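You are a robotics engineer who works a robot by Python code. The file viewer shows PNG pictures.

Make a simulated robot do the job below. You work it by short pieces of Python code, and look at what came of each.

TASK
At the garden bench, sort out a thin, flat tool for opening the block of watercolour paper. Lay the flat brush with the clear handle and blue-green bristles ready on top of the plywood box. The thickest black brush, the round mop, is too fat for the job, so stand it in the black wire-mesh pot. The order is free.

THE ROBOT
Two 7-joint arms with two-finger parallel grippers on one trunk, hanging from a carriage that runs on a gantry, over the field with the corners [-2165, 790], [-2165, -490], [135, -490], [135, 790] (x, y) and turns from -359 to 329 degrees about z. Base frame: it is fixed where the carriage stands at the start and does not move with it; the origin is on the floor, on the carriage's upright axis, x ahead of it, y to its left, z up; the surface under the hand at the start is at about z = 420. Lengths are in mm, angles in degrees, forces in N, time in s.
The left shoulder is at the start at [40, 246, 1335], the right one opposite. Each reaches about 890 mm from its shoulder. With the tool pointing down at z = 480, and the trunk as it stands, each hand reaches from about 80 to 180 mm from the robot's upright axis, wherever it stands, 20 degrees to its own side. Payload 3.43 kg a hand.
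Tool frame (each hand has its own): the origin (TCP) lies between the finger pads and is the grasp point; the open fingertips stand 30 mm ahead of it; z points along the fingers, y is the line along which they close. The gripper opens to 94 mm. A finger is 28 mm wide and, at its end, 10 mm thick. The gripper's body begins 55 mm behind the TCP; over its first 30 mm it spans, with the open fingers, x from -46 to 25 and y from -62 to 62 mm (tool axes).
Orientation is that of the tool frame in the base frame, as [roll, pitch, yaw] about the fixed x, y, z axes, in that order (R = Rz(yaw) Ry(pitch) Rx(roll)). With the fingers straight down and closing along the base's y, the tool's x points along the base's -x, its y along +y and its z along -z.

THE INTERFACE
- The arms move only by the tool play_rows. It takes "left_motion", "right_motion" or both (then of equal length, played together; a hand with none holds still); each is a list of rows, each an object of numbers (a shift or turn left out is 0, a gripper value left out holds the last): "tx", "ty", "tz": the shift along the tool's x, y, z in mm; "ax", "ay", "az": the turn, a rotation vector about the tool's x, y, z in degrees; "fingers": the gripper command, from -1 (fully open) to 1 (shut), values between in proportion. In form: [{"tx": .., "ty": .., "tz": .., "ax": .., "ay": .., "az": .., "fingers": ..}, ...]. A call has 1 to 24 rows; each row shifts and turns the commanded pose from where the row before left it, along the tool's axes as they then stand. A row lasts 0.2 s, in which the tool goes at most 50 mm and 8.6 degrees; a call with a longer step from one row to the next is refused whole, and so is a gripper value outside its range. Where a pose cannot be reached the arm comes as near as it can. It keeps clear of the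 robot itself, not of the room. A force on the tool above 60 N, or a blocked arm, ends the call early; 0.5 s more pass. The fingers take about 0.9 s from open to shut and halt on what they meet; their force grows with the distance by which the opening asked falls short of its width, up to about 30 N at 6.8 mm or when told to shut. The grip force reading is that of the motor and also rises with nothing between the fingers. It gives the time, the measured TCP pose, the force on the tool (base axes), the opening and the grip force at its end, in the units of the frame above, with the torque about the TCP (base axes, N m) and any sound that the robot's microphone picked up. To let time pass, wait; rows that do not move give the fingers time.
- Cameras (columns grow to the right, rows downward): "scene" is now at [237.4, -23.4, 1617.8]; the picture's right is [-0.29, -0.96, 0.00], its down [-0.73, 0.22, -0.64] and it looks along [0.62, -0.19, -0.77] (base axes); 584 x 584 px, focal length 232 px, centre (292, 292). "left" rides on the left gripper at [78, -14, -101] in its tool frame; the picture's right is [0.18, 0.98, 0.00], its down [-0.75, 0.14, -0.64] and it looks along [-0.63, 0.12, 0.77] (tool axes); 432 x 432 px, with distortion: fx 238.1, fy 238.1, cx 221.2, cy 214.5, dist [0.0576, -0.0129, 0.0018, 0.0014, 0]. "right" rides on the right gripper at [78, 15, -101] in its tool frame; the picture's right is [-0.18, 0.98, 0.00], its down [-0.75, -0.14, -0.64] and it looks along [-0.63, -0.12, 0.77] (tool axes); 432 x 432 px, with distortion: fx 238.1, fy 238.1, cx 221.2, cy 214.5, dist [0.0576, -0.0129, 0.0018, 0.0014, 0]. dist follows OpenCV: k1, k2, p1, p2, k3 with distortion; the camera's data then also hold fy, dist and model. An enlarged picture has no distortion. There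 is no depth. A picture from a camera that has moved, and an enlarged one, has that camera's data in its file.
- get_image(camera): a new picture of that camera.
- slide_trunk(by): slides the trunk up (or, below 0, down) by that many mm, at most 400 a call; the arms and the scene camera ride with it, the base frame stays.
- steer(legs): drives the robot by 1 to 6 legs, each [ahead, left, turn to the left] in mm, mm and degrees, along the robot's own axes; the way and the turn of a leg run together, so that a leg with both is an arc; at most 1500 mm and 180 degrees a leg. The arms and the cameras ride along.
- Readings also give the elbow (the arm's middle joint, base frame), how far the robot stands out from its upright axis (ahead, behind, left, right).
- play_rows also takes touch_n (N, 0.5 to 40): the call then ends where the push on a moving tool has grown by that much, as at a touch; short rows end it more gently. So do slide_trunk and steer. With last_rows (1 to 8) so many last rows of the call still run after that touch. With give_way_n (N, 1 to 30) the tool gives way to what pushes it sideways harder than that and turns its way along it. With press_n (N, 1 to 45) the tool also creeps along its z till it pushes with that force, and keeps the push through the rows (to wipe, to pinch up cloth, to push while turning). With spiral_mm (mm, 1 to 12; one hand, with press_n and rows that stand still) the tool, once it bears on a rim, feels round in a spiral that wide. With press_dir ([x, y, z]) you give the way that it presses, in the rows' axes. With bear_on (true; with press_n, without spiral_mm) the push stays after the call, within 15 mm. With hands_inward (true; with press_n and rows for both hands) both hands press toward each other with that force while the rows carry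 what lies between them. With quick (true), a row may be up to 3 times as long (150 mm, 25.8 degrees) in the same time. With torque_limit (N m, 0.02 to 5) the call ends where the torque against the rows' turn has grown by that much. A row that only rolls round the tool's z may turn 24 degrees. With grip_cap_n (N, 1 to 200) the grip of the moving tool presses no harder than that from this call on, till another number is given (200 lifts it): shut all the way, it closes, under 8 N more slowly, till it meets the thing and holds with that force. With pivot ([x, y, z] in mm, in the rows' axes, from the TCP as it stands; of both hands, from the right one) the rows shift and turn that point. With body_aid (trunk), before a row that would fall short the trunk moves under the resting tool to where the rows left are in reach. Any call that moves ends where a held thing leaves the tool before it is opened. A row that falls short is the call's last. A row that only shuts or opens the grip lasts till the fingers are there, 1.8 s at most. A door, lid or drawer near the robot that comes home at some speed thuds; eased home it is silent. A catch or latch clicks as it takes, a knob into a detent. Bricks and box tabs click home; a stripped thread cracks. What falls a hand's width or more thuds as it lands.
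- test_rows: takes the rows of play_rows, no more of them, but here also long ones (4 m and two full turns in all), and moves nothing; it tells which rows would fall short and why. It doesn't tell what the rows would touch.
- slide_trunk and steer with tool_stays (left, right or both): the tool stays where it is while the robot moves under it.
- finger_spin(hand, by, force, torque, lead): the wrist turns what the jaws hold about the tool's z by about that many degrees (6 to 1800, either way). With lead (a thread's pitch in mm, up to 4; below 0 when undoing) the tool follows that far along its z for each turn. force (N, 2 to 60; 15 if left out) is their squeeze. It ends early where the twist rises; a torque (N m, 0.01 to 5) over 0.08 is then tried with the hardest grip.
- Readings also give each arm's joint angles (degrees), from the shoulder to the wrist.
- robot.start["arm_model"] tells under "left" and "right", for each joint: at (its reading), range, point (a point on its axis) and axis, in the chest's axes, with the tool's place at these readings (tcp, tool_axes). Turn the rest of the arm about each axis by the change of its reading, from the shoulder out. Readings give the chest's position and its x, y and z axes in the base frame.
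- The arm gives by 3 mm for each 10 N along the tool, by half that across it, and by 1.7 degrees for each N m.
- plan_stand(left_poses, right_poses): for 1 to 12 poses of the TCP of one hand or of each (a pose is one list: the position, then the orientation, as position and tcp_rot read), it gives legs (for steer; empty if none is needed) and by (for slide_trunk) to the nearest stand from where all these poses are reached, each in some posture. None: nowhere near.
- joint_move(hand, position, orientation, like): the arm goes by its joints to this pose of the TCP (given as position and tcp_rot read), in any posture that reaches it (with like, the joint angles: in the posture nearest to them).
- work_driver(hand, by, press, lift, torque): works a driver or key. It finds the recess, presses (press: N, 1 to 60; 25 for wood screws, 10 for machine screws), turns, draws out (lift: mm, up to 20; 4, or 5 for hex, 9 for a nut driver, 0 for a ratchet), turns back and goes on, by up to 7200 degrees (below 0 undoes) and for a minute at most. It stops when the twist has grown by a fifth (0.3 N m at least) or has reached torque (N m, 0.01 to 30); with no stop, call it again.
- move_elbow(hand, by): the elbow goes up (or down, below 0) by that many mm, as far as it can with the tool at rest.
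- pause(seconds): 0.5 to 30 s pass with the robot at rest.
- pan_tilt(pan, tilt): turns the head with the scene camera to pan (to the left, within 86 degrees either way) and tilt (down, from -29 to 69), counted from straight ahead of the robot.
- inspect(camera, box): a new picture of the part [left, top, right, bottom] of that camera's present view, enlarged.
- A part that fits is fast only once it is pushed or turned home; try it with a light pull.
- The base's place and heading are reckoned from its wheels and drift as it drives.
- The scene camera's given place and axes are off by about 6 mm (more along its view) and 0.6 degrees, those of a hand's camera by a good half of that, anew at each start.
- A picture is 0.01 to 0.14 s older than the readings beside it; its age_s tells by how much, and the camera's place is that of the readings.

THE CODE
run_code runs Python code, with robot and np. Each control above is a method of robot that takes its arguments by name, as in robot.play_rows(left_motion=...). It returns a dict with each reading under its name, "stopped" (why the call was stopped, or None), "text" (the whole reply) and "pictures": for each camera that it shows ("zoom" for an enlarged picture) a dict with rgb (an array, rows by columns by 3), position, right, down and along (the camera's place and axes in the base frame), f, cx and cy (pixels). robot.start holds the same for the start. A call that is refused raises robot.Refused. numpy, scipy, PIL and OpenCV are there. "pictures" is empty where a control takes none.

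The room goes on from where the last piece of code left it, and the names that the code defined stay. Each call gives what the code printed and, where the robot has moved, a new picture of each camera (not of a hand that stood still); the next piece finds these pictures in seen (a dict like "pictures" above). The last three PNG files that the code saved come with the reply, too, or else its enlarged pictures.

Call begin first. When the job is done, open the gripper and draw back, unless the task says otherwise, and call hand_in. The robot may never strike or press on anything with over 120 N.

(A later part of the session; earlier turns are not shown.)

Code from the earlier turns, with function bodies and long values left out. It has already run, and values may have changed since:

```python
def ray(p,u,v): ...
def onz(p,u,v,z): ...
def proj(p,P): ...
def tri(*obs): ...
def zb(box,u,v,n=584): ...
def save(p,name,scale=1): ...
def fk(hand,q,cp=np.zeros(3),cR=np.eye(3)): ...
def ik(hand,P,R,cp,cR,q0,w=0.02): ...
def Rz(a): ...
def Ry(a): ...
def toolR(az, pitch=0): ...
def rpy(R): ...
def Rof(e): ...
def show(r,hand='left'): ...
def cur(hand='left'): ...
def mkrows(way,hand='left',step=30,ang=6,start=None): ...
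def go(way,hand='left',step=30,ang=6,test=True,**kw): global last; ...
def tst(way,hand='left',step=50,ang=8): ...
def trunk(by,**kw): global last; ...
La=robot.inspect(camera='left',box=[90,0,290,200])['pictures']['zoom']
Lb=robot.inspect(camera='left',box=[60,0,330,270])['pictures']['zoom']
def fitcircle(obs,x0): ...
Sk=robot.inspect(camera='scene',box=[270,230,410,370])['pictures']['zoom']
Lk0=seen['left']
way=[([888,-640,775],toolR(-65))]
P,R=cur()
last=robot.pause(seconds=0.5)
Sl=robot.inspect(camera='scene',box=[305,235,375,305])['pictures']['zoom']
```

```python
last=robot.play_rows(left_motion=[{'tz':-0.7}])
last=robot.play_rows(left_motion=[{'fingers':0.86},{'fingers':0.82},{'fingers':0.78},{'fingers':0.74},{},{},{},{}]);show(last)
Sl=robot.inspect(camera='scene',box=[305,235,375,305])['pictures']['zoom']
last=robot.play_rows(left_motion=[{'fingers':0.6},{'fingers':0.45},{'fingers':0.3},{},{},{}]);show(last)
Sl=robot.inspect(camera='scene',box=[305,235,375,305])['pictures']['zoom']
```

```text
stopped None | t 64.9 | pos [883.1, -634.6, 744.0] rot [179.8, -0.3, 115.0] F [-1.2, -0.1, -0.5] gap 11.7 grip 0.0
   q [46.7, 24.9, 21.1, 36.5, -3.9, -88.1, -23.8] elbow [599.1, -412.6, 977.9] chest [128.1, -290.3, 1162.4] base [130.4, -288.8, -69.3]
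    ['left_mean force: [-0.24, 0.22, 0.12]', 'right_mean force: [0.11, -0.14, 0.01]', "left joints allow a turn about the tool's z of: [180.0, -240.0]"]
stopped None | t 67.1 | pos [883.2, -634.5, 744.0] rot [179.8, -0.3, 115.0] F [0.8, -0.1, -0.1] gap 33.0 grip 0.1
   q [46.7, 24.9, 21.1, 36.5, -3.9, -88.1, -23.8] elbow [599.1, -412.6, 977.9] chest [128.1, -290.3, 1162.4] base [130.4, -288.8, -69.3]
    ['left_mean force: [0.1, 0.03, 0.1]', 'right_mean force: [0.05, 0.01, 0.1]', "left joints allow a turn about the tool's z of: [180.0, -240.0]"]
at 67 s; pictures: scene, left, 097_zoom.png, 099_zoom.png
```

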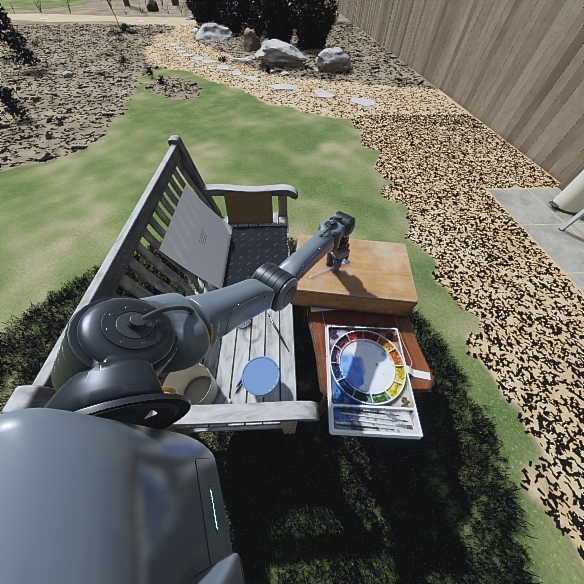

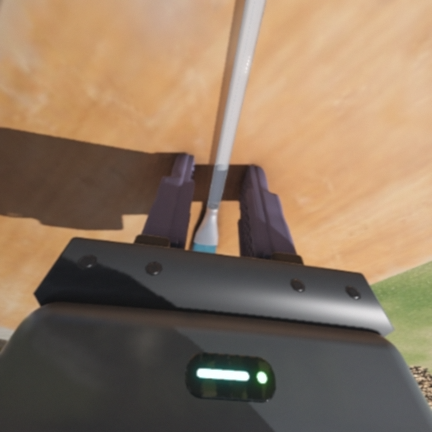

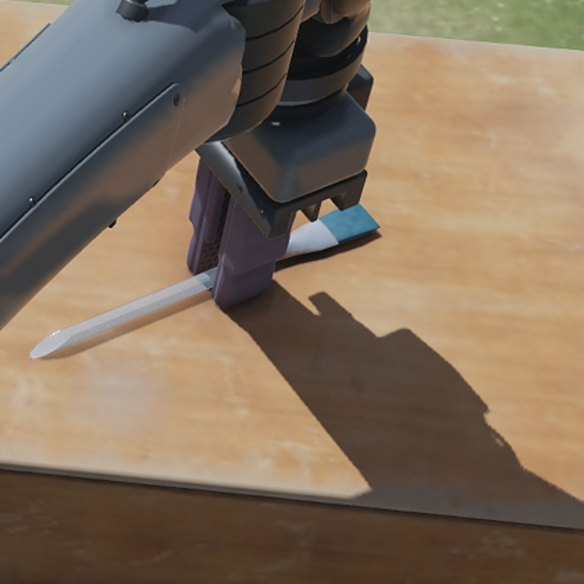

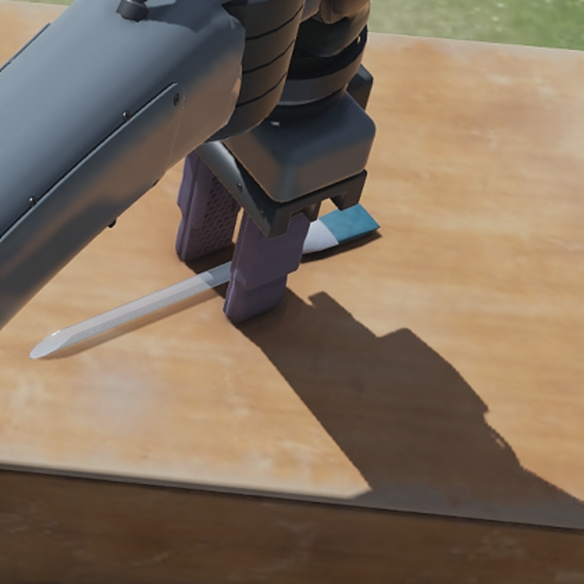

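```python
go([([884,-634,800],toolR(-65))],step=12)
trunk(120)
Lbox=seen['left'] if False else robot.get_image(camera='left')['pictures']['left']
save(Lbox,'box_done.png')
way=[([880,-480,870],toolR(-30)),([800,-330,800],toolR(10)),([760,-350,730],toolR(26))]
tst(way)
```

```text
stopped None | t 68.5 | pos [884.2, -633.5, 800.9] rot [-180.0, 0.3, 114.8] F [-0.4, 0.3, -0.2] gap 33.0 grip 0.0
   q [45.6, 24.2, 22.9, 47.5, -4.7, -97.6, -23.7] elbow [597.4, -413.0, 975.1] chest [128.2, -290.4, 1162.4] base [130.4, -288.8, -69.3]
    ["left joints allow a turn about the tool's z of: [200.0, -250.0]"]
stopped None | t 70.5 | pos [883.2, -632.5, 918.8] rot [-180.0, 0.2, 114.8] F [-0.1, -0.7, -0.1] gap 33.0 grip 0.1
   q [45.7, 24.2, 22.6, 47.2, -3.4, -97.5, -24.8] elbow [595.1, -410.5, 1092.0] chest [128.9, -290.9, 1283.6] base [130.4, -288.8, -69.3]
13 every row is in reach
at 71 s; pictures: scene, right, left, box_done.png
```

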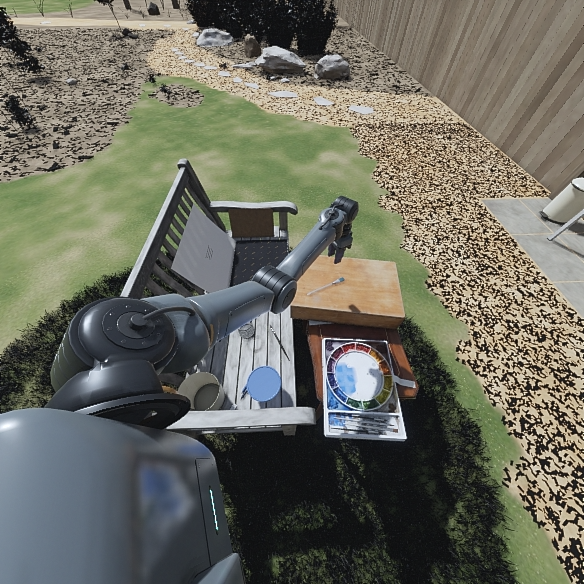

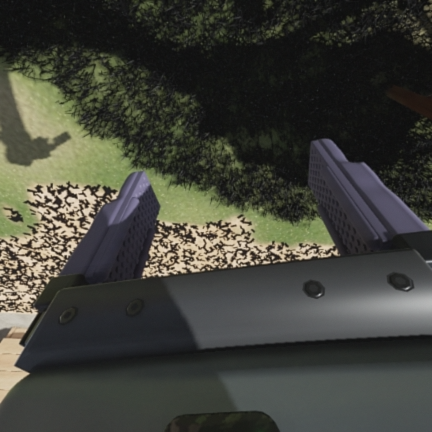

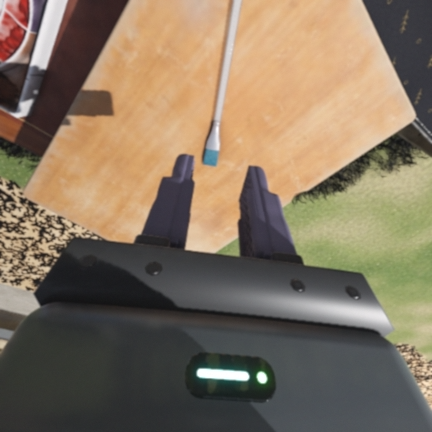

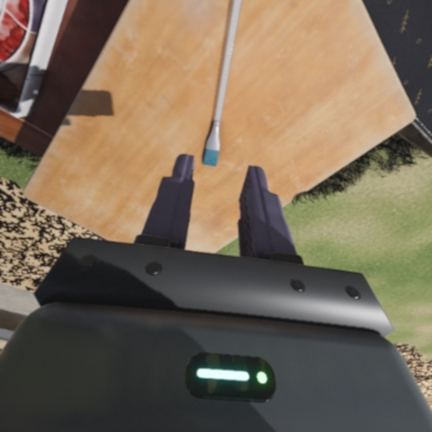

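```python
way=[([880,-480,870],toolR(-30)),([790,-340,810],toolR(10)),([690,-370,720],toolR(26))]
go(way,step=30)
Ma=seen_=robot.inspect(camera='left',box=[60,0,330,270])['pictures']['zoom']
```

```text
stopped None | t 75.3 | pos [687.7, -371.3, 719.7] rot [180.0, -0.1, -153.8] F [0.2, 0.3, -1.1] gap 33.0 grip 0.0
   q [-5.7, -6.4, 48.9, 98.1, -9.6, -89.5, 56.1] elbow [355.2, -235.7, 944.8] chest [129.0, -291.1, 1284.1] base [130.4, -288.8, -69.3]
    ["left joints allow a turn about the tool's z of: [290.0, -190.0]"]
at 75 s; pictures: scene, left, 107_zoom.png
```

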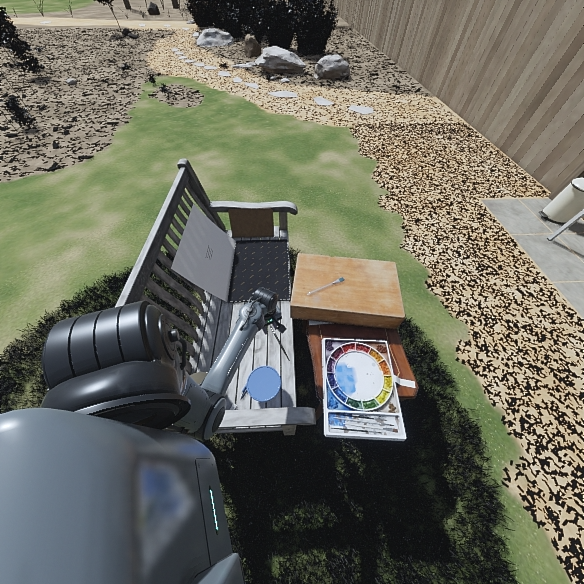

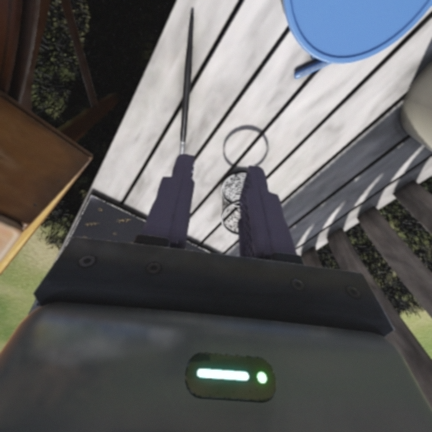

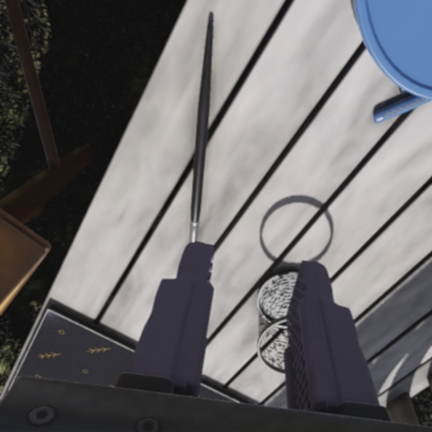

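```python
Ma0=seen['left']
for z in (420,425):
    print(z,'end',onz(Ma,211,12,z),'mid',onz(Ma,203,130,z),'ferr',onz(Ma,196,222,z))
print('ferr tri',tri((La,50,22),(Lb,68,157),(Ma,196,222)))
print('box bottom corner',onz(Ma0,93,156,616), tri((Ma0,93,156),(Sk,85,378)))
go([([770,-365,735],toolR(26))],step=20)
trunk(-100)
Mb=robot.inspect(camera='left',box=[90,0,310,220])['pictures']['zoom']
Sm=robot.inspect(camera='scene',box=[220,265,330,375])['pictures']['zoom']
```

```text
420 end [ 643.8 -448.1  420. ] mid [ 719.2 -409.2  420. ] ferr [ 799.6 -368.6  420. ]
425 end [ 643.5 -447.7  425. ] mid [ 718.  -409.3  425. ] ferr [ 797.4 -369.2  425. ]
ferr tri (array([ 798.7, -370.1,  425.5]), [1.1364206732653064, 0.8283411610673772, 1.617202484475911])
box bottom corner [ 776.  -451.9  616. ] (array([ 762.1, -448.6,  635. ]), [0.194686283133346, 0.19468628313343853])
stopped None | t 76.8 | pos [771.5, -364.3, 737.2] rot [-180.0, -0.3, -154.0] F [0.7, 1.0, 0.0] gap 33.0 grip 0.1
   q [2.7, 3.0, 54.6, 87.5, -10.2, -91.6, 51.0] elbow [427.0, -257.7, 951.7] chest [129.0, -291.1, 1284.1] base [130.4, -288.8, -69.3]
    ["left joints allow a turn about the tool's z of: [290.0, -200.0]"]
stopped None | t 78.6 | pos [769.8, -363.2, 635.5] rot [-179.9, -0.2, -154.0] F [0.5, -0.3, -0.9] gap 33.0 grip 0.0
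   q [2.7, 3.1, 55.0, 87.2, -12.4, -91.3, 52.8] elbow [425.0, -256.0, 850.6] chest [128.9, -289.8, 1185.1] base [130.4, -288.8, -69.3]
at 79 s; pictures: scene, right, left, 111_zoom.png, 112_zoom.png
```

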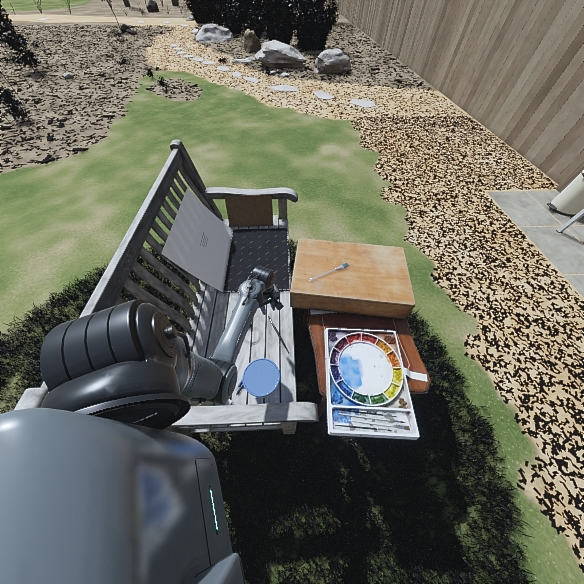

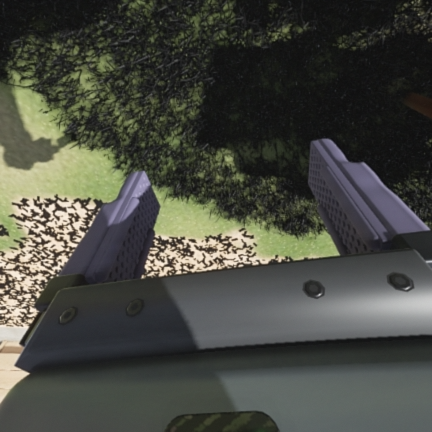

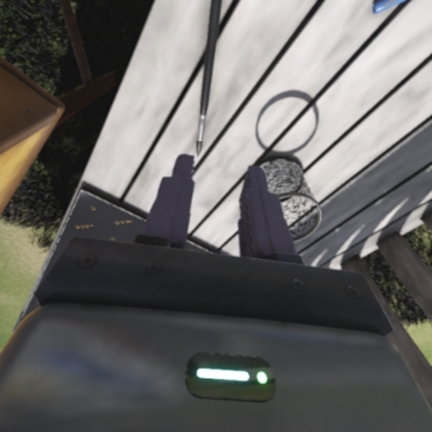

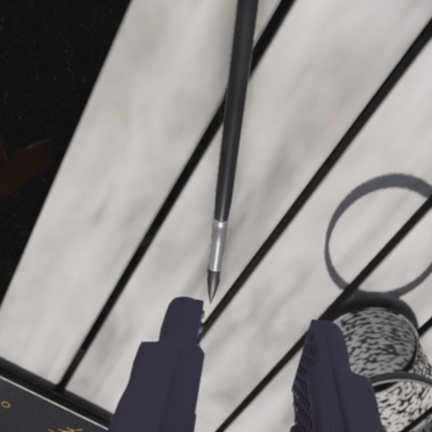

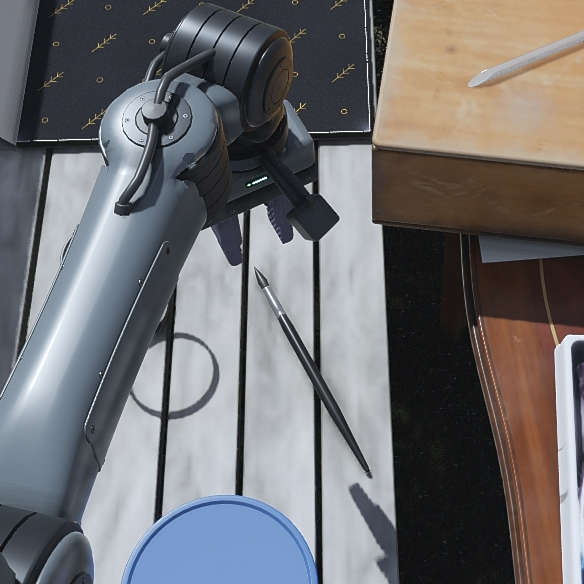

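```python
print('ferr',tri((La,50,22),(Lb,68,157),(Ma,196,222),(Mb,221,220)))
print('tip',tri((La,84,112),(Lb,99,222),(Mb,211,303)))
print([onz(Mb,*q,424) for q in [(248,2),(236,100),(221,220),(211,303)]])
trunk(-45,touch_n=6)
go([([775,-366,500],toolR(26.5))],step=5,touch_n=6)
Mc=robot.inspect(camera='left',box=[110,20,330,240])['pictures']['zoom']
Sm=robot.inspect(camera='scene',box=[230,265,330,365])['pictures']['zoom']
```

```text
ferr (array([ 798.6, -370.4,  424.7]), [1.2524311499830578, 0.9504288458119665, 1.6085571393152136, 0.9903559906520416])
tip (array([ 853.4, -344.4,  421. ]), [1.2789698836273706, 1.1882823623050094, 1.7572889956719489])
[array([ 702.7, -418.6,  424. ]), array([ 739.7, -400. ,  424. ]), array([ 798. , -370.9,  424. ]), array([ 850.2, -344.6,  424. ])]
stopped None | t 81.9 | pos [770.7, -365.0, 591.3] rot [-179.9, -0.2, -154.0] F [0.1, 1.1, 0.6] gap 33.0 grip 0.1
   q [2.6, 3.1, 54.7, 87.1, -11.4, -91.2, 52.1] elbow [428.2, -257.0, 805.9] chest [128.4, -291.2, 1141.6] base [130.4, -288.8, -69.3]
stopped None | t 86.0 | pos [775.9, -364.3, 501.1] rot [-180.0, -0.1, -153.6] F [0.0, 0.0, 0.4] gap 33.0 grip 0.1
   q [3.5, 7.7, 51.6, 67.5, -8.4, -75.6, 52.1] elbow [451.6, -251.2, 810.8] chest [128.4, -291.2, 1141.6] base [130.4, -288.8, -69.3]
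    ["left joints allow a turn about the tool's z of: [340.0, -260.0]"]
at 86 s; pictures: scene, right, left, 116_zoom.png, 117_zoom.png
```

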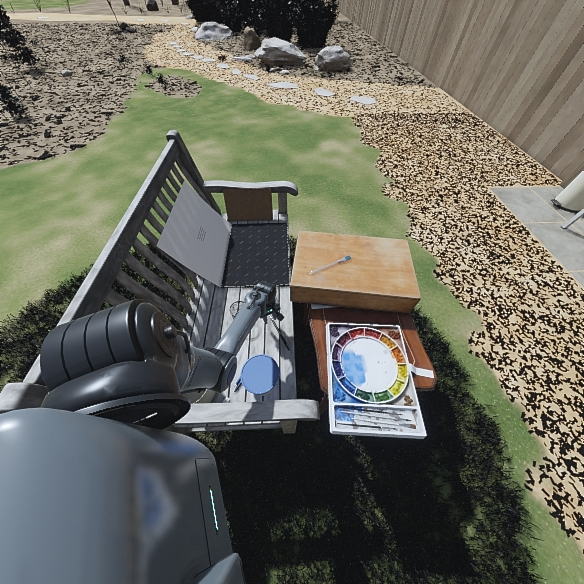

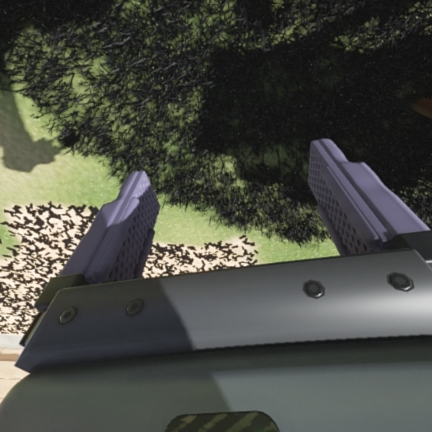

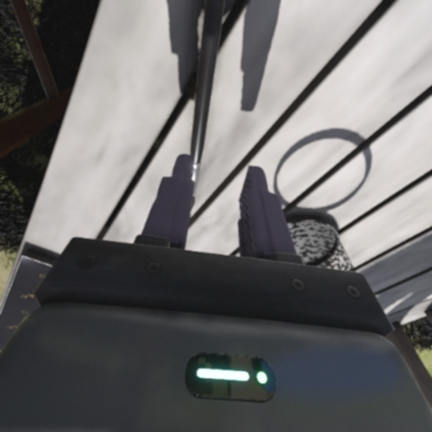

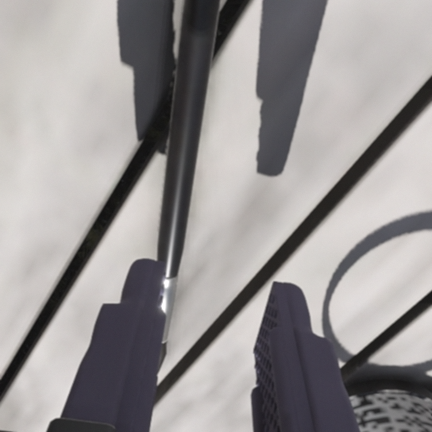

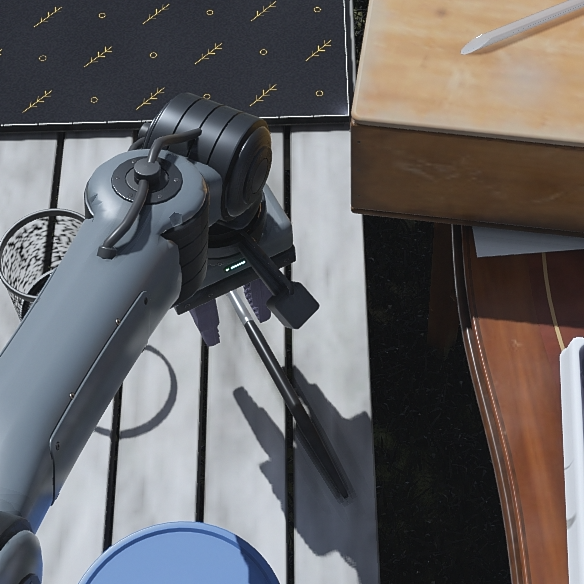

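```python
print([onz(Mc,*q,425) for q in [(201,2),(186,130),(167,276)]])
go([([779,-380.3,490],toolR(26.8)),([779,-380.3,464],toolR(26.8))],step=4,touch_n=6)
Md=robot.inspect(camera='left',box=[150,80,290,220])['pictures']['zoom']
go([([779,-380.3,442],toolR(26.8))],step=1.5,touch_n=3)
Me=robot.inspect(camera='left',box=[150,80,290,220])['pictures']['zoom']
```

```text
[array([ 717.8, -412.7,  425. ]), array([ 748.4, -397. ,  425. ]), array([ 798. , -372.4,  425. ])]
stopped None | t 88.9 | pos [777.9, -379.8, 463.9] rot [179.5, 0.2, -152.9] F [-0.7, 0.3, -1.7] gap 33.0 grip 0.0
   q [6.6, 11.0, 47.8, 55.5, -5.5, -68.2, 52.9] elbow [474.0, -265.7, 818.8] chest [128.4, -291.3, 1141.6] base [130.4, -288.8, -69.3]
    ["left joints allow a turn about the tool's z of: [360.0, -250.0]"]
stopped stopped in row 11 (left hand): the force on the tool changed by as much as was asked; the commanded pose now lies on the row's line, as far along as the tool got | t 91.7 | pos [778.4, -381.1, 450.5] rot [180.0, 0.0, -153.0] F [0.3, 0.3, 0.5] gap 33.0 grip 0.1
   q [7.5, 12.5, 47.4, 51.3, -6.9, -65.4, 54.2] elbow [484.3, -271.6, 819.7] chest [127.7, -290.6, 1137.8] base [130.4, -288.8, -69.3]
    ["left joints allow a turn about the tool's z of: [360.0, -250.0]", "stopped in row 11 (left hand): the force on the tool changed by as much as was asked; the commanded pose now lies on the row's line, as far along as the tool got"]
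at 92 s; pictures: scene, left, 120_zoom.png, 122_zoom.png
```

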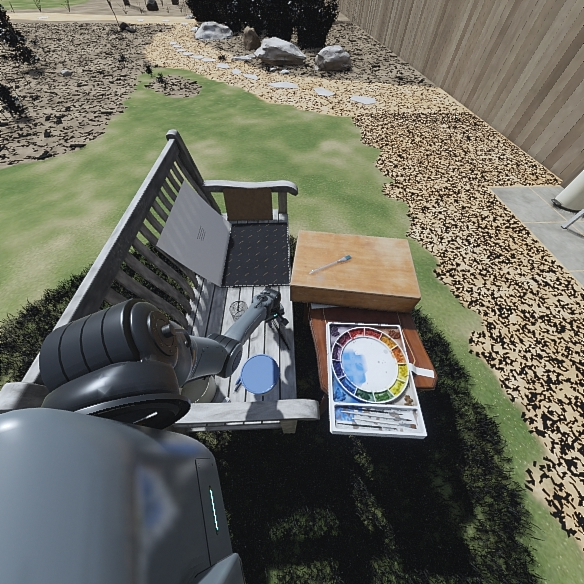

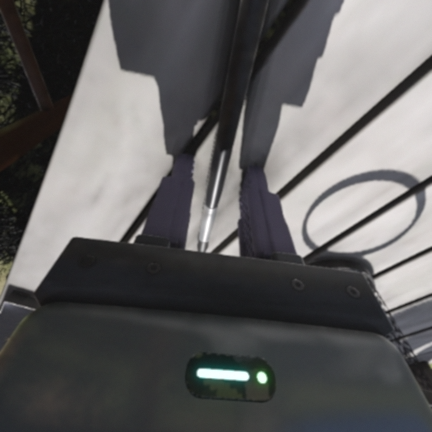

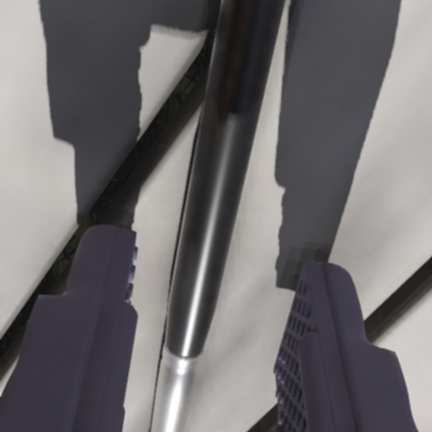

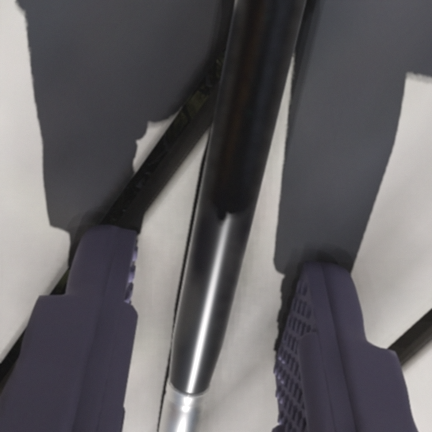

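```python
last=robot.play_rows(left_motion=[{'tz':-0.6}]);show(last)
last=robot.play_rows(left_motion=[{'fingers':0.65},{},{},{}])
last=robot.play_rows(left_motion=[{'fingers':1.0},{},{}],grip_cap_n=18);show(last)
Mf=robot.inspect(camera='left',box=[150,80,290,220])['pictures']['zoom']
if 4<last['left_finger_gap']<14:
    last=robot.play_rows(left_motion=[{'tz':-3}]*4+[{'tz':-6}]*5+[{},{}]);show(last)
    Mg=robot.inspect(camera='left',box=[150,80,290,220])['pictures']['zoom']
    Sm=robot.inspect(camera='scene',box=[250,290,310,350])['pictures']['zoom']
```

```text
stopped None | t 91.9 | pos [778.4, -381.1, 450.5] rot [180.0, 0.0, -153.0] F [0.0, 0.5, -0.5] gap 33.0 grip 0.2
   q [7.5, 12.5, 47.4, 51.3, -6.9, -65.4, 54.2] elbow [487.1, -269.4, 820.7] chest [127.7, -290.6, 1137.8] base [130.4, -288.8, -69.3]
    ["left joints allow a turn about the tool's z of: [360.0, -250.0]"]
stopped None | t 95.1 | pos [778.2, -379.5, 450.7] rot [-179.9, 0.1, -153.0] F [-0.5, -0.1, 0.1] gap 9.8 grip 16.2
   q [7.4, 12.3, 47.4, 51.6, -6.9, -65.5, 54.2] elbow [486.6, -267.1, 818.1] chest [127.7, -290.6, 1137.8] base [130.4, -288.8, -69.3]
    ['left_mean force: [0.11, 0.19, 0.16]', 'right_mean force: [0.02, -0.02, -0.03]', "left joints allow a turn about the tool's z of: [360.0, -250.0]"]
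stopped None | t 97.7 | pos [777.7, -380.6, 492.4] rot [180.0, 0.1, -153.0] F [-0.2, 0.1, 0.0] gap 9.8 grip 16.5
   q [4.9, 9.0, 49.2, 64.2, -8.0, -74.1, 54.4] elbow [460.2, -260.2, 812.1] chest [127.7, -290.5, 1137.8] base [130.4, -288.8, -69.3]
    ['left_mean force: [-0.06, 0.02, 0.2]', 'right_mean force: [-0.35, 0.18, 0.03]', "left joints allow a turn about the tool's z of: [350.0, -260.0]"]
at 98 s; pictures: scene, left, 127_zoom.png, 129_zoom.png, 130_zoom.png
```

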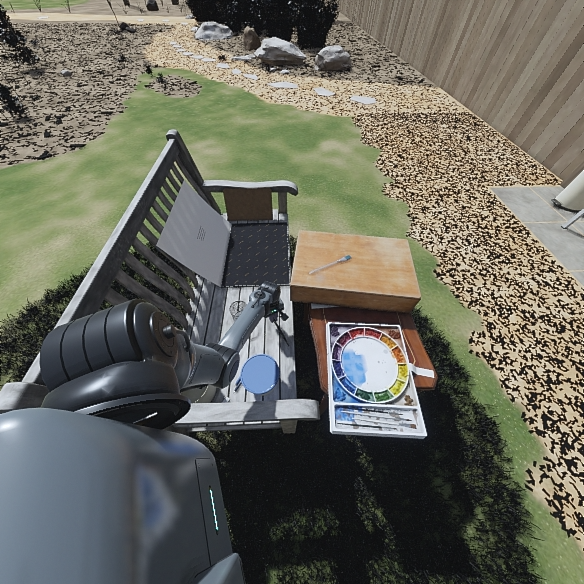

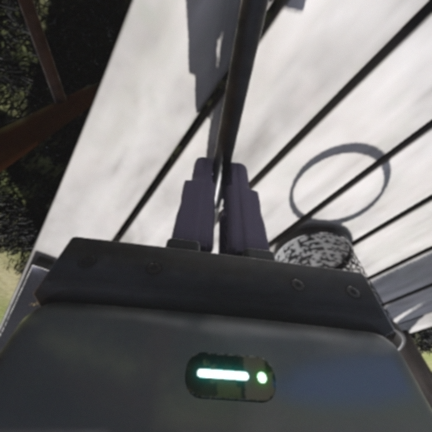

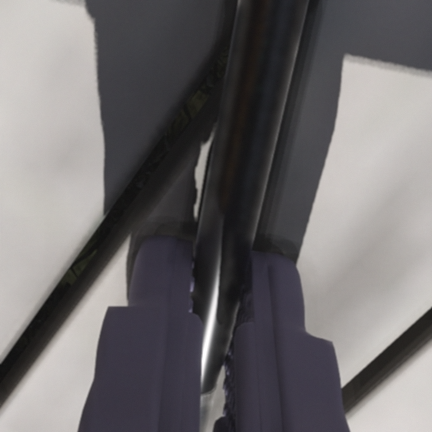

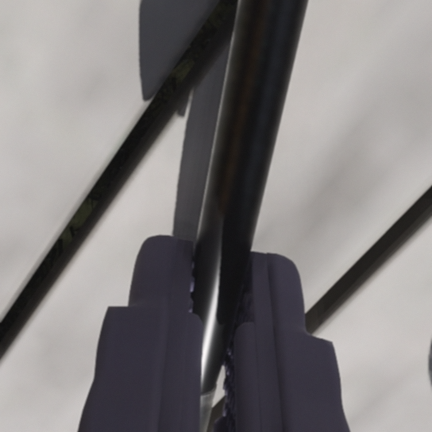

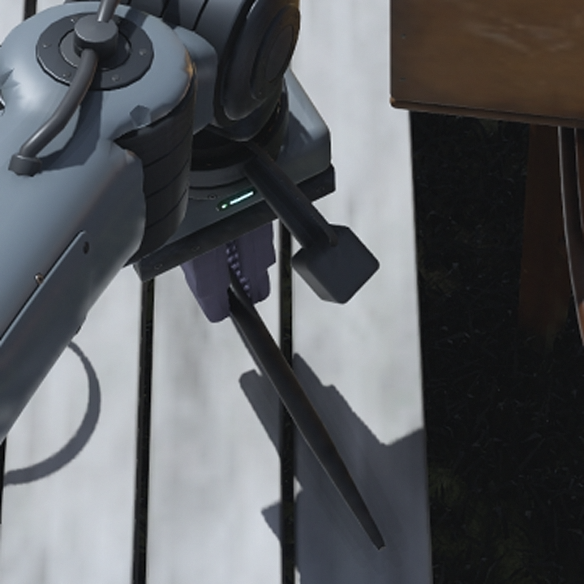

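```python
go([([772,-360,505],toolR(26.8)),([765,-345,640],toolR(26.8))],step=10)
Mh=robot.inspect(camera='left',box=[150,80,290,220])['pictures']['zoom']
POT=np.array([816.5,-225.5])
END=np.array([151,0,25.])
def tcp_for(endP,R): return np.array(endP,float)-R@END
AZ=-12
Rin=toolR(AZ,64);dirh=Rz(AZ)[:2,0]
Pabove=tcp_for([*POT,570],Rin);Pin=tcp_for([*(POT-24*dirh),424],Rin)
print(Pabove,Pin)
cp=np.array(last['chest position']);cR=np.array(last['chest axes']).T
q=np.array(last['left_joint angles'])
for dz in (0,80):
  q=np.array(last['left_joint angles'])
  for P_,R_ in [([790,-300,720],toolR(12,20)),([830,-260,725],toolR(0,42)),(Pabove,Rin),(Pin,Rin)]:
    q,e=ik('left',np.array(P_),R_,cp+[0,0,dz],cR,q);print(dz,round(e,1),q,fk('left',q,cp+[0,0,dz],cR)[2][3])
```

```text
stopped None | t 101.5 | pos [763.4, -343.4, 639.5] rot [-179.9, -0.1, -153.2] F [0.3, 0.7, -1.2] gap 9.8 grip 16.4
   q [2.8, 0.7, 58.8, 97.4, -11.7, -99.4, 48.9] elbow [415.6, -259.8, 798.4] chest [127.7, -290.6, 1137.8] base [130.4, -288.8, -69.3]
    ["left joints allow a turn about the tool's z of: [70.0, -180.0]"]
[ 859.3 -234.6  716.7] [ 835.8 -229.6  570.7]
0 0.0 [ -7.5   2.   57.3 113.8 -18.2 -93.5  43.7] [ 398.8 -202.9  800.8]
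0 0.0 [-24.5   4.2  52.7 115.2  -8.  -63.6  36.2] [ 376.1 -110.4  824. ]
0 0.0 [-30.4   1.6  53.7 106.9  -4.4 -25.8  27.8] [350.5 -84.6 836.9]
0 0.0 [-24.2   0.5  48.6  82.    2.   -4.1  21.3] [ 355.4 -120.2  820.5]
80 0.0 [-13.8   4.1  50.1 103.5 -12.4 -80.6  47.1] [ 396.3 -168.   886.6]
80 0.0 [-27.6   7.   43.6 103.5   2.  -51.9  36.7] [384.  -93.8 911.7]
80 0.0 [-32.2   7.2  42.6  92.8   6.5 -14.8  31.4] [376.6 -71.5 923.4]
80 0.0 [-19.6   8.7  38.6  59.2  10.5   9.   28.6] [ 407.7 -134.6  896.9]
at 101 s; pictures: scene, left, 133_zoom.png
```

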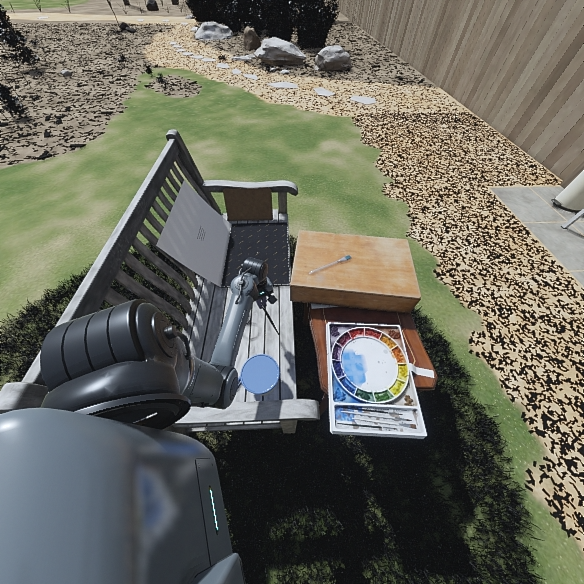

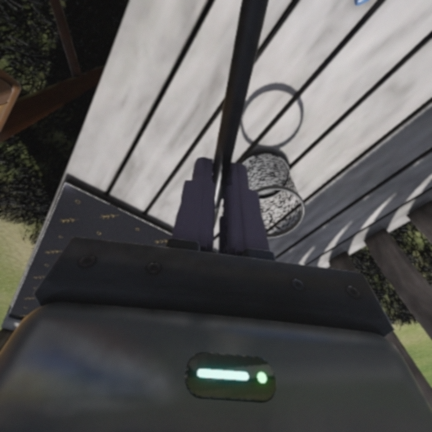

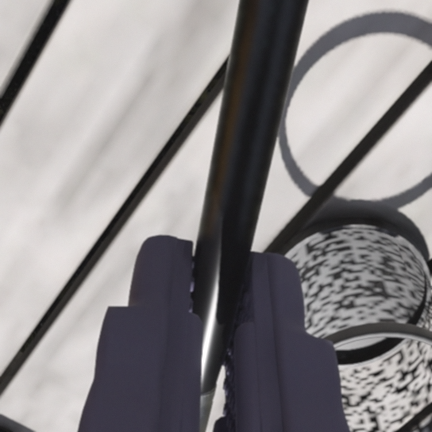

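```python
Rin=toolR(AZ,62)
Pabove=tcp_for([*POT,570],Rin);Pin=tcp_for([*(POT-25*dirh),424],Rin)
way=[([790,-300,715],toolR(15,15)),([830,-260,725],toolR(0,40)),(Pabove,Rin)]
t=robot.test_rows(left_motion=mkrows(way+[(Pin,Rin)],step=50,ang=8))['text'];print(t)
if 'every row' in t:
    go(way,step=15,ang=3.5)
    Mi=robot.inspect(camera='left',box=[150,80,290,220])['pictures']['zoom']
    Sm=robot.inspect(camera='scene',box=[195,245,295,345])['pictures']['zoom']
```

```text
every row is in reach
stopped None | t 106.8 | pos [866.0, -236.7, 716.0] rot [179.7, 62.0, 167.5] F [-0.1, -0.3, -0.1] gap 9.8 grip 16.1
   q [-34.9, 7.0, 49.3, 106.4, -1.8, -28.0, 34.1] elbow [372.8, -56.7, 852.0] chest [127.7, -290.6, 1137.3] base [130.4, -288.8, -69.3]
    ["left joints allow a turn about the tool's z of: [240.0, -240.0]"]
at 107 s; pictures: scene, left, 137_zoom.png, 138_zoom.png
```

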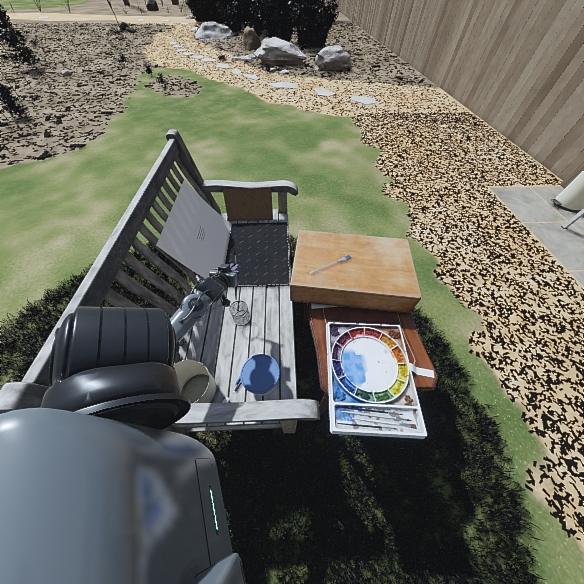

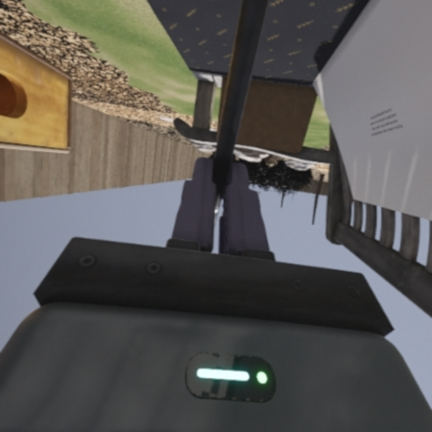

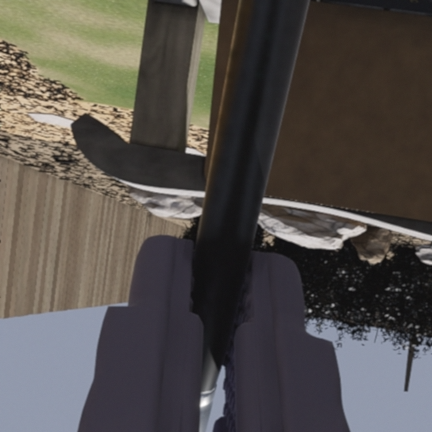

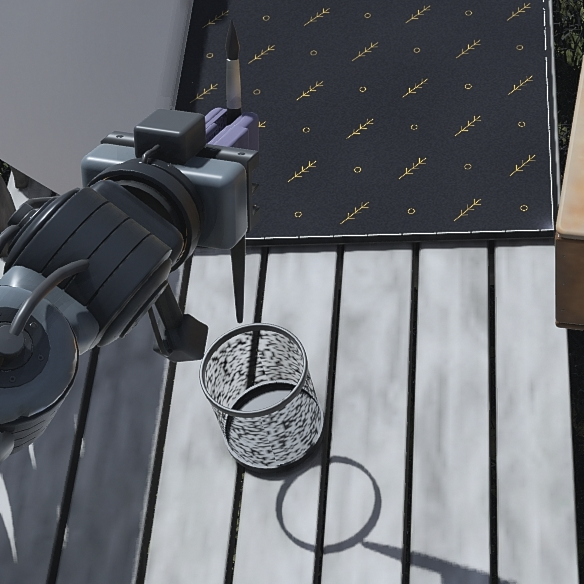

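```python
def chk(S):
    P,R=cur();E=P+R@END
    print('end',E,'px',proj(S,E),'rim px',proj(S,[*POT,511]),'tip px',proj(S,P+R@np.array([-83,0,25.])))
chk(Sm)
go([(tcp_for([*POT,525],Rin),Rin)],step=6,touch_n=3)
Sm=robot.inspect(camera='scene',box=[205,265,275,335])['pictures']['zoom'];chk(Sm)
```

```text
end [ 818.4 -226.   570.9] px [255.3 314.6] rim px [268.8 358.8] tip px [249.3   8.3]
stopped None | t 109.0 | pos [864.5, -236.2, 668.4] rot [179.8, 62.0, 167.6] F [-0.1, -0.2, -0.3] gap 9.8 grip 16.3
   q [-32.7, 6.7, 46.2, 98.8, 1.6, -21.7, 31.6] elbow [374.8, -69.2, 847.7] chest [127.9, -289.8, 1139.8] base [130.4, -288.8, -69.3]
    ["left joints allow a turn about the tool's z of: [280.0, -230.0]"]
end [ 816.8 -225.6  523.3] px [297.1 333.8] rim px [300.9 346.2] tip px [290.4 -79.8]
at 109 s; pictures: scene, left, 141_zoom.png
```

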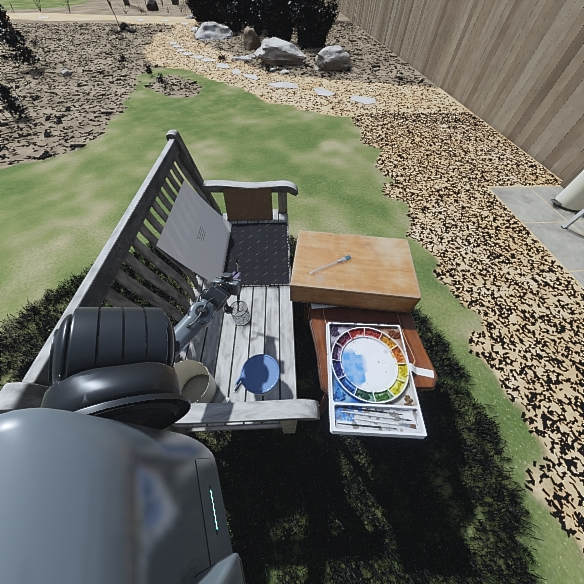

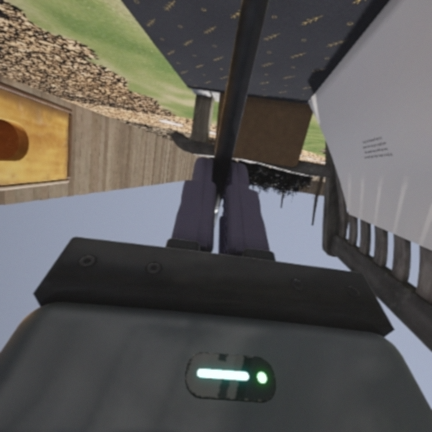

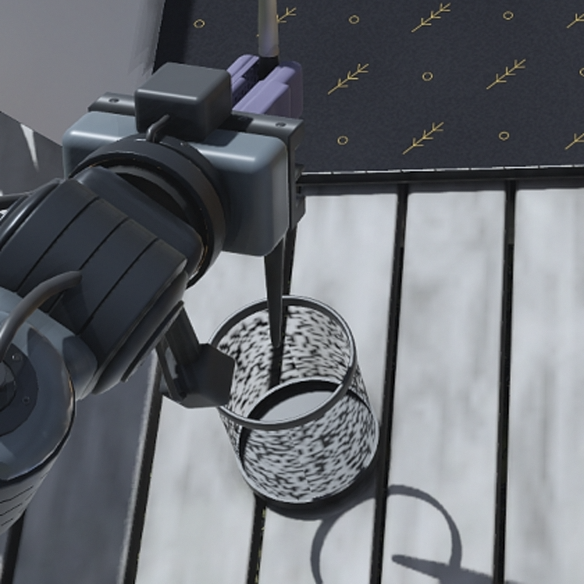

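```python
go([(tcp_for([*(POT-5*dirh),490],Rin),Rin),(tcp_for([*(POT-24*dirh),436],Rin),Rin)],step=4,touch_n=3)
Sm=robot.inspect(camera='scene',box=[205,270,275,340])['pictures']['zoom'];chk(Sm)
Mj=robot.inspect(camera='left',box=[110,0,350,240])['pictures']['zoom']
```

```text
stopped None | t 114.3 | pos [839.2, -232.3, 578.8] rot [-179.4, 62.1, 168.6] F [0.0, 0.8, -0.3] gap 9.8 grip 16.0
   q [-28.5, 4.6, 42.4, 84.3, 6.1, -8.5, 28.2] elbow [370.1, -95.7, 833.0] chest [127.9, -289.7, 1139.7] base [130.4, -288.8, -69.3]
    ["left joints allow a turn about the tool's z of: [280.0, -230.0]"]
end [ 791.5 -223.   433.7] px [316.7 412.4] rim px [301.1 304.4] tip px [308.7  36.1]
at 114 s; pictures: scene, left, 144_zoom.png, 145_zoom.png
```

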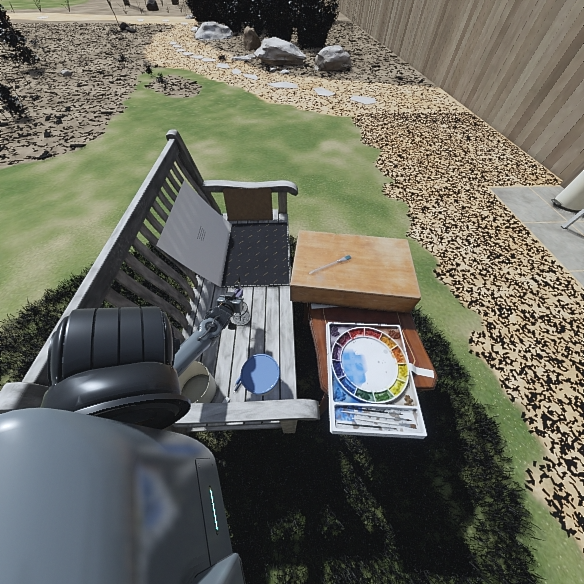

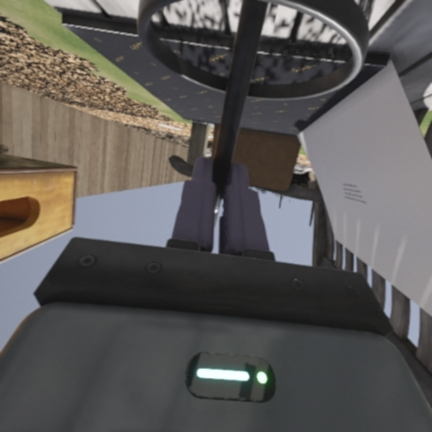

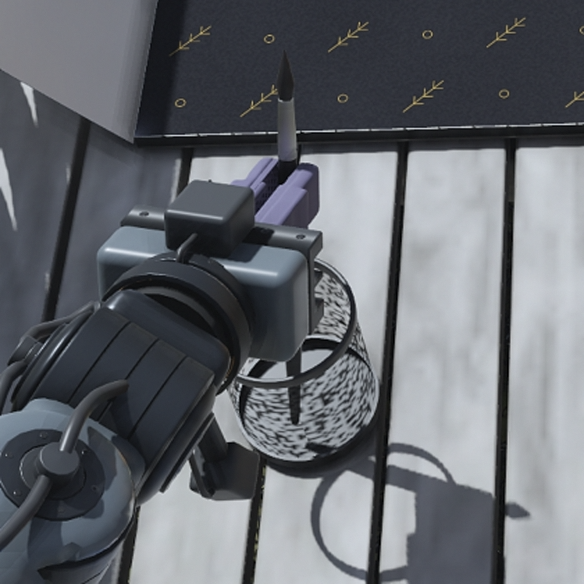

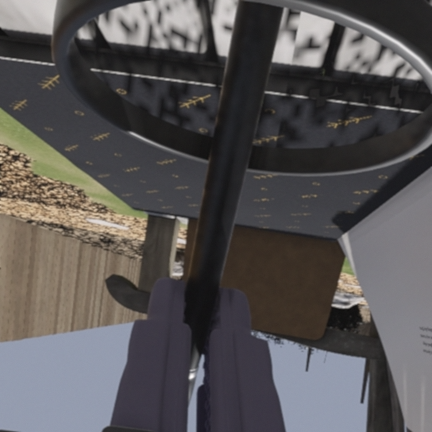

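```python
go([(tcp_for([*(POT-24*dirh),421.5],Rin),Rin)],step=1,touch_n=2)
last=robot.pause(seconds=0.8);show(last)
Sm=robot.inspect(camera='scene',box=[205,270,275,340])['pictures']['zoom'];chk(Sm)
Mk=robot.inspect(camera='left',box=[110,0,350,240])['pictures']['zoom']
```

```text
stopped stopped in row 13 (left hand): the force on the tool changed by as much as was asked; the commanded pose now lies on the row's line, as far along as the tool got | t 117.6 | pos [841.1, -229.5, 569.2] rot [-179.5, 62.0, 168.5] F [0.7, 0.9, 0.8] gap 9.8 grip 16.6
   q [-27.6, 5.2, 42.3, 81.6, 6.1, -6.8, 28.2] elbow [374.5, -96.8, 830.8] chest [128.0, -289.8, 1139.7] base [130.4, -288.8, -69.3]
    ["left joints allow a turn about the tool's z of: [280.0, -230.0]", "stopped in row 13 (left hand): the force on the tool changed by as much as was asked; the commanded pose now lies on the row's line, as far along as the tool got"]
stopped None | t 118.4 | pos [841.0, -229.6, 569.2] rot [-179.5, 62.0, 168.5] F [0.2, -0.5, 0.1] gap 9.8 grip 16.4
   q [-27.6, 5.2, 42.3, 81.6, 6.1, -6.8, 28.2] elbow [374.5, -96.8, 830.8] chest [128.0, -289.8, 1139.7] base [130.4, -288.8, -69.3]
    ['left_mean force: [0.06, 0.1, 0.25]', 'right_mean force: [-0.04, -0.05, -0.36]']
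end [ 793.1 -220.1  424.1] px [314.7 418.3] rim px [300.9 304.7] tip px [307.1  45.5]
at 118 s; pictures: scene, left, 149_zoom.png, 150_zoom.png
```

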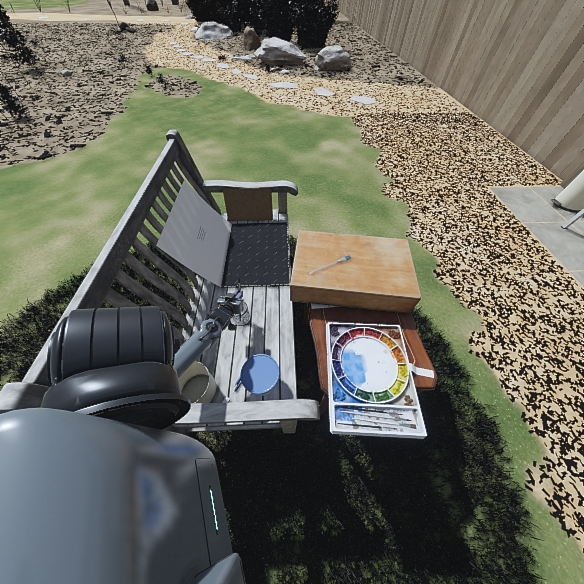

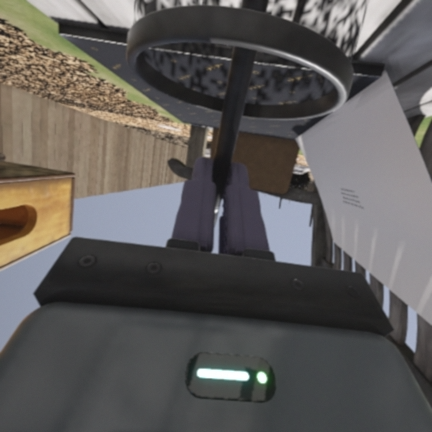

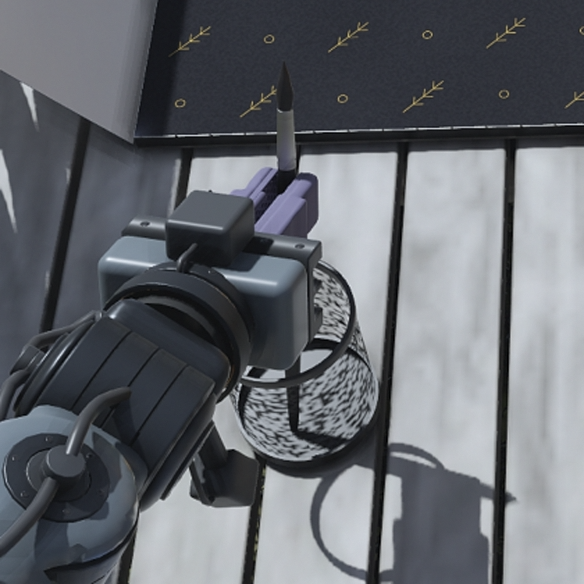

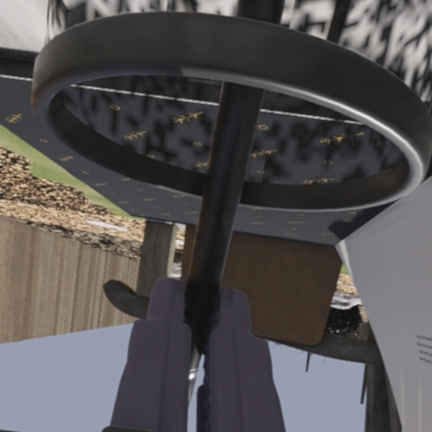

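```python
last=robot.play_rows(left_motion=[{'fingers':0.8},{'fingers':0.76},{'fingers':0.72},{'fingers':0.68},{},{},{}]);show(last)
last=robot.play_rows(left_motion=[{'fingers':0.5},{'fingers':0.3},{'fingers':0.1},{},{},{}]);show(last)
Sm=robot.inspect(camera='scene',box=[205,270,275,340])['pictures']['zoom']
```

```text
stopped None | t 120.7 | pos [841.1, -229.7, 569.2] rot [179.5, 62.0, 167.5] F [0.0, 0.0, -0.2] gap 15.3 grip 0.0
   q [-27.6, 5.2, 42.2, 81.6, 6.4, -7.1, 27.7] elbow [374.5, -96.8, 830.8] chest [128.0, -289.8, 1139.7] base [130.4, -288.8, -69.3]
    ['left_mean force: [0.22, -0.06, 0.03]', 'right_mean force: [0.05, 0.05, 0.1]', "left joints allow a turn about the tool's z of: [280.0, -230.0]"]
stopped None | t 122.5 | pos [841.1, -229.7, 569.2] rot [179.4, 61.8, 167.7] F [0.3, 0.5, 0.4] gap 42.1 grip 0.0
   q [-27.6, 5.2, 42.2, 81.6, 6.4, -7.1, 27.7] elbow [374.5, -96.8, 830.8] chest [128.0, -289.8, 1139.7] base [130.4, -288.8, -69.3]
    ['left_mean force: [-0.08, 0.06, 0.09]', 'right_mean force: [0.08, -0.07, -0.12]', "left joints allow a turn about the tool's z of: [280.0, -230.0]"]
at 122 s; pictures: scene, left, 154_zoom.png
```

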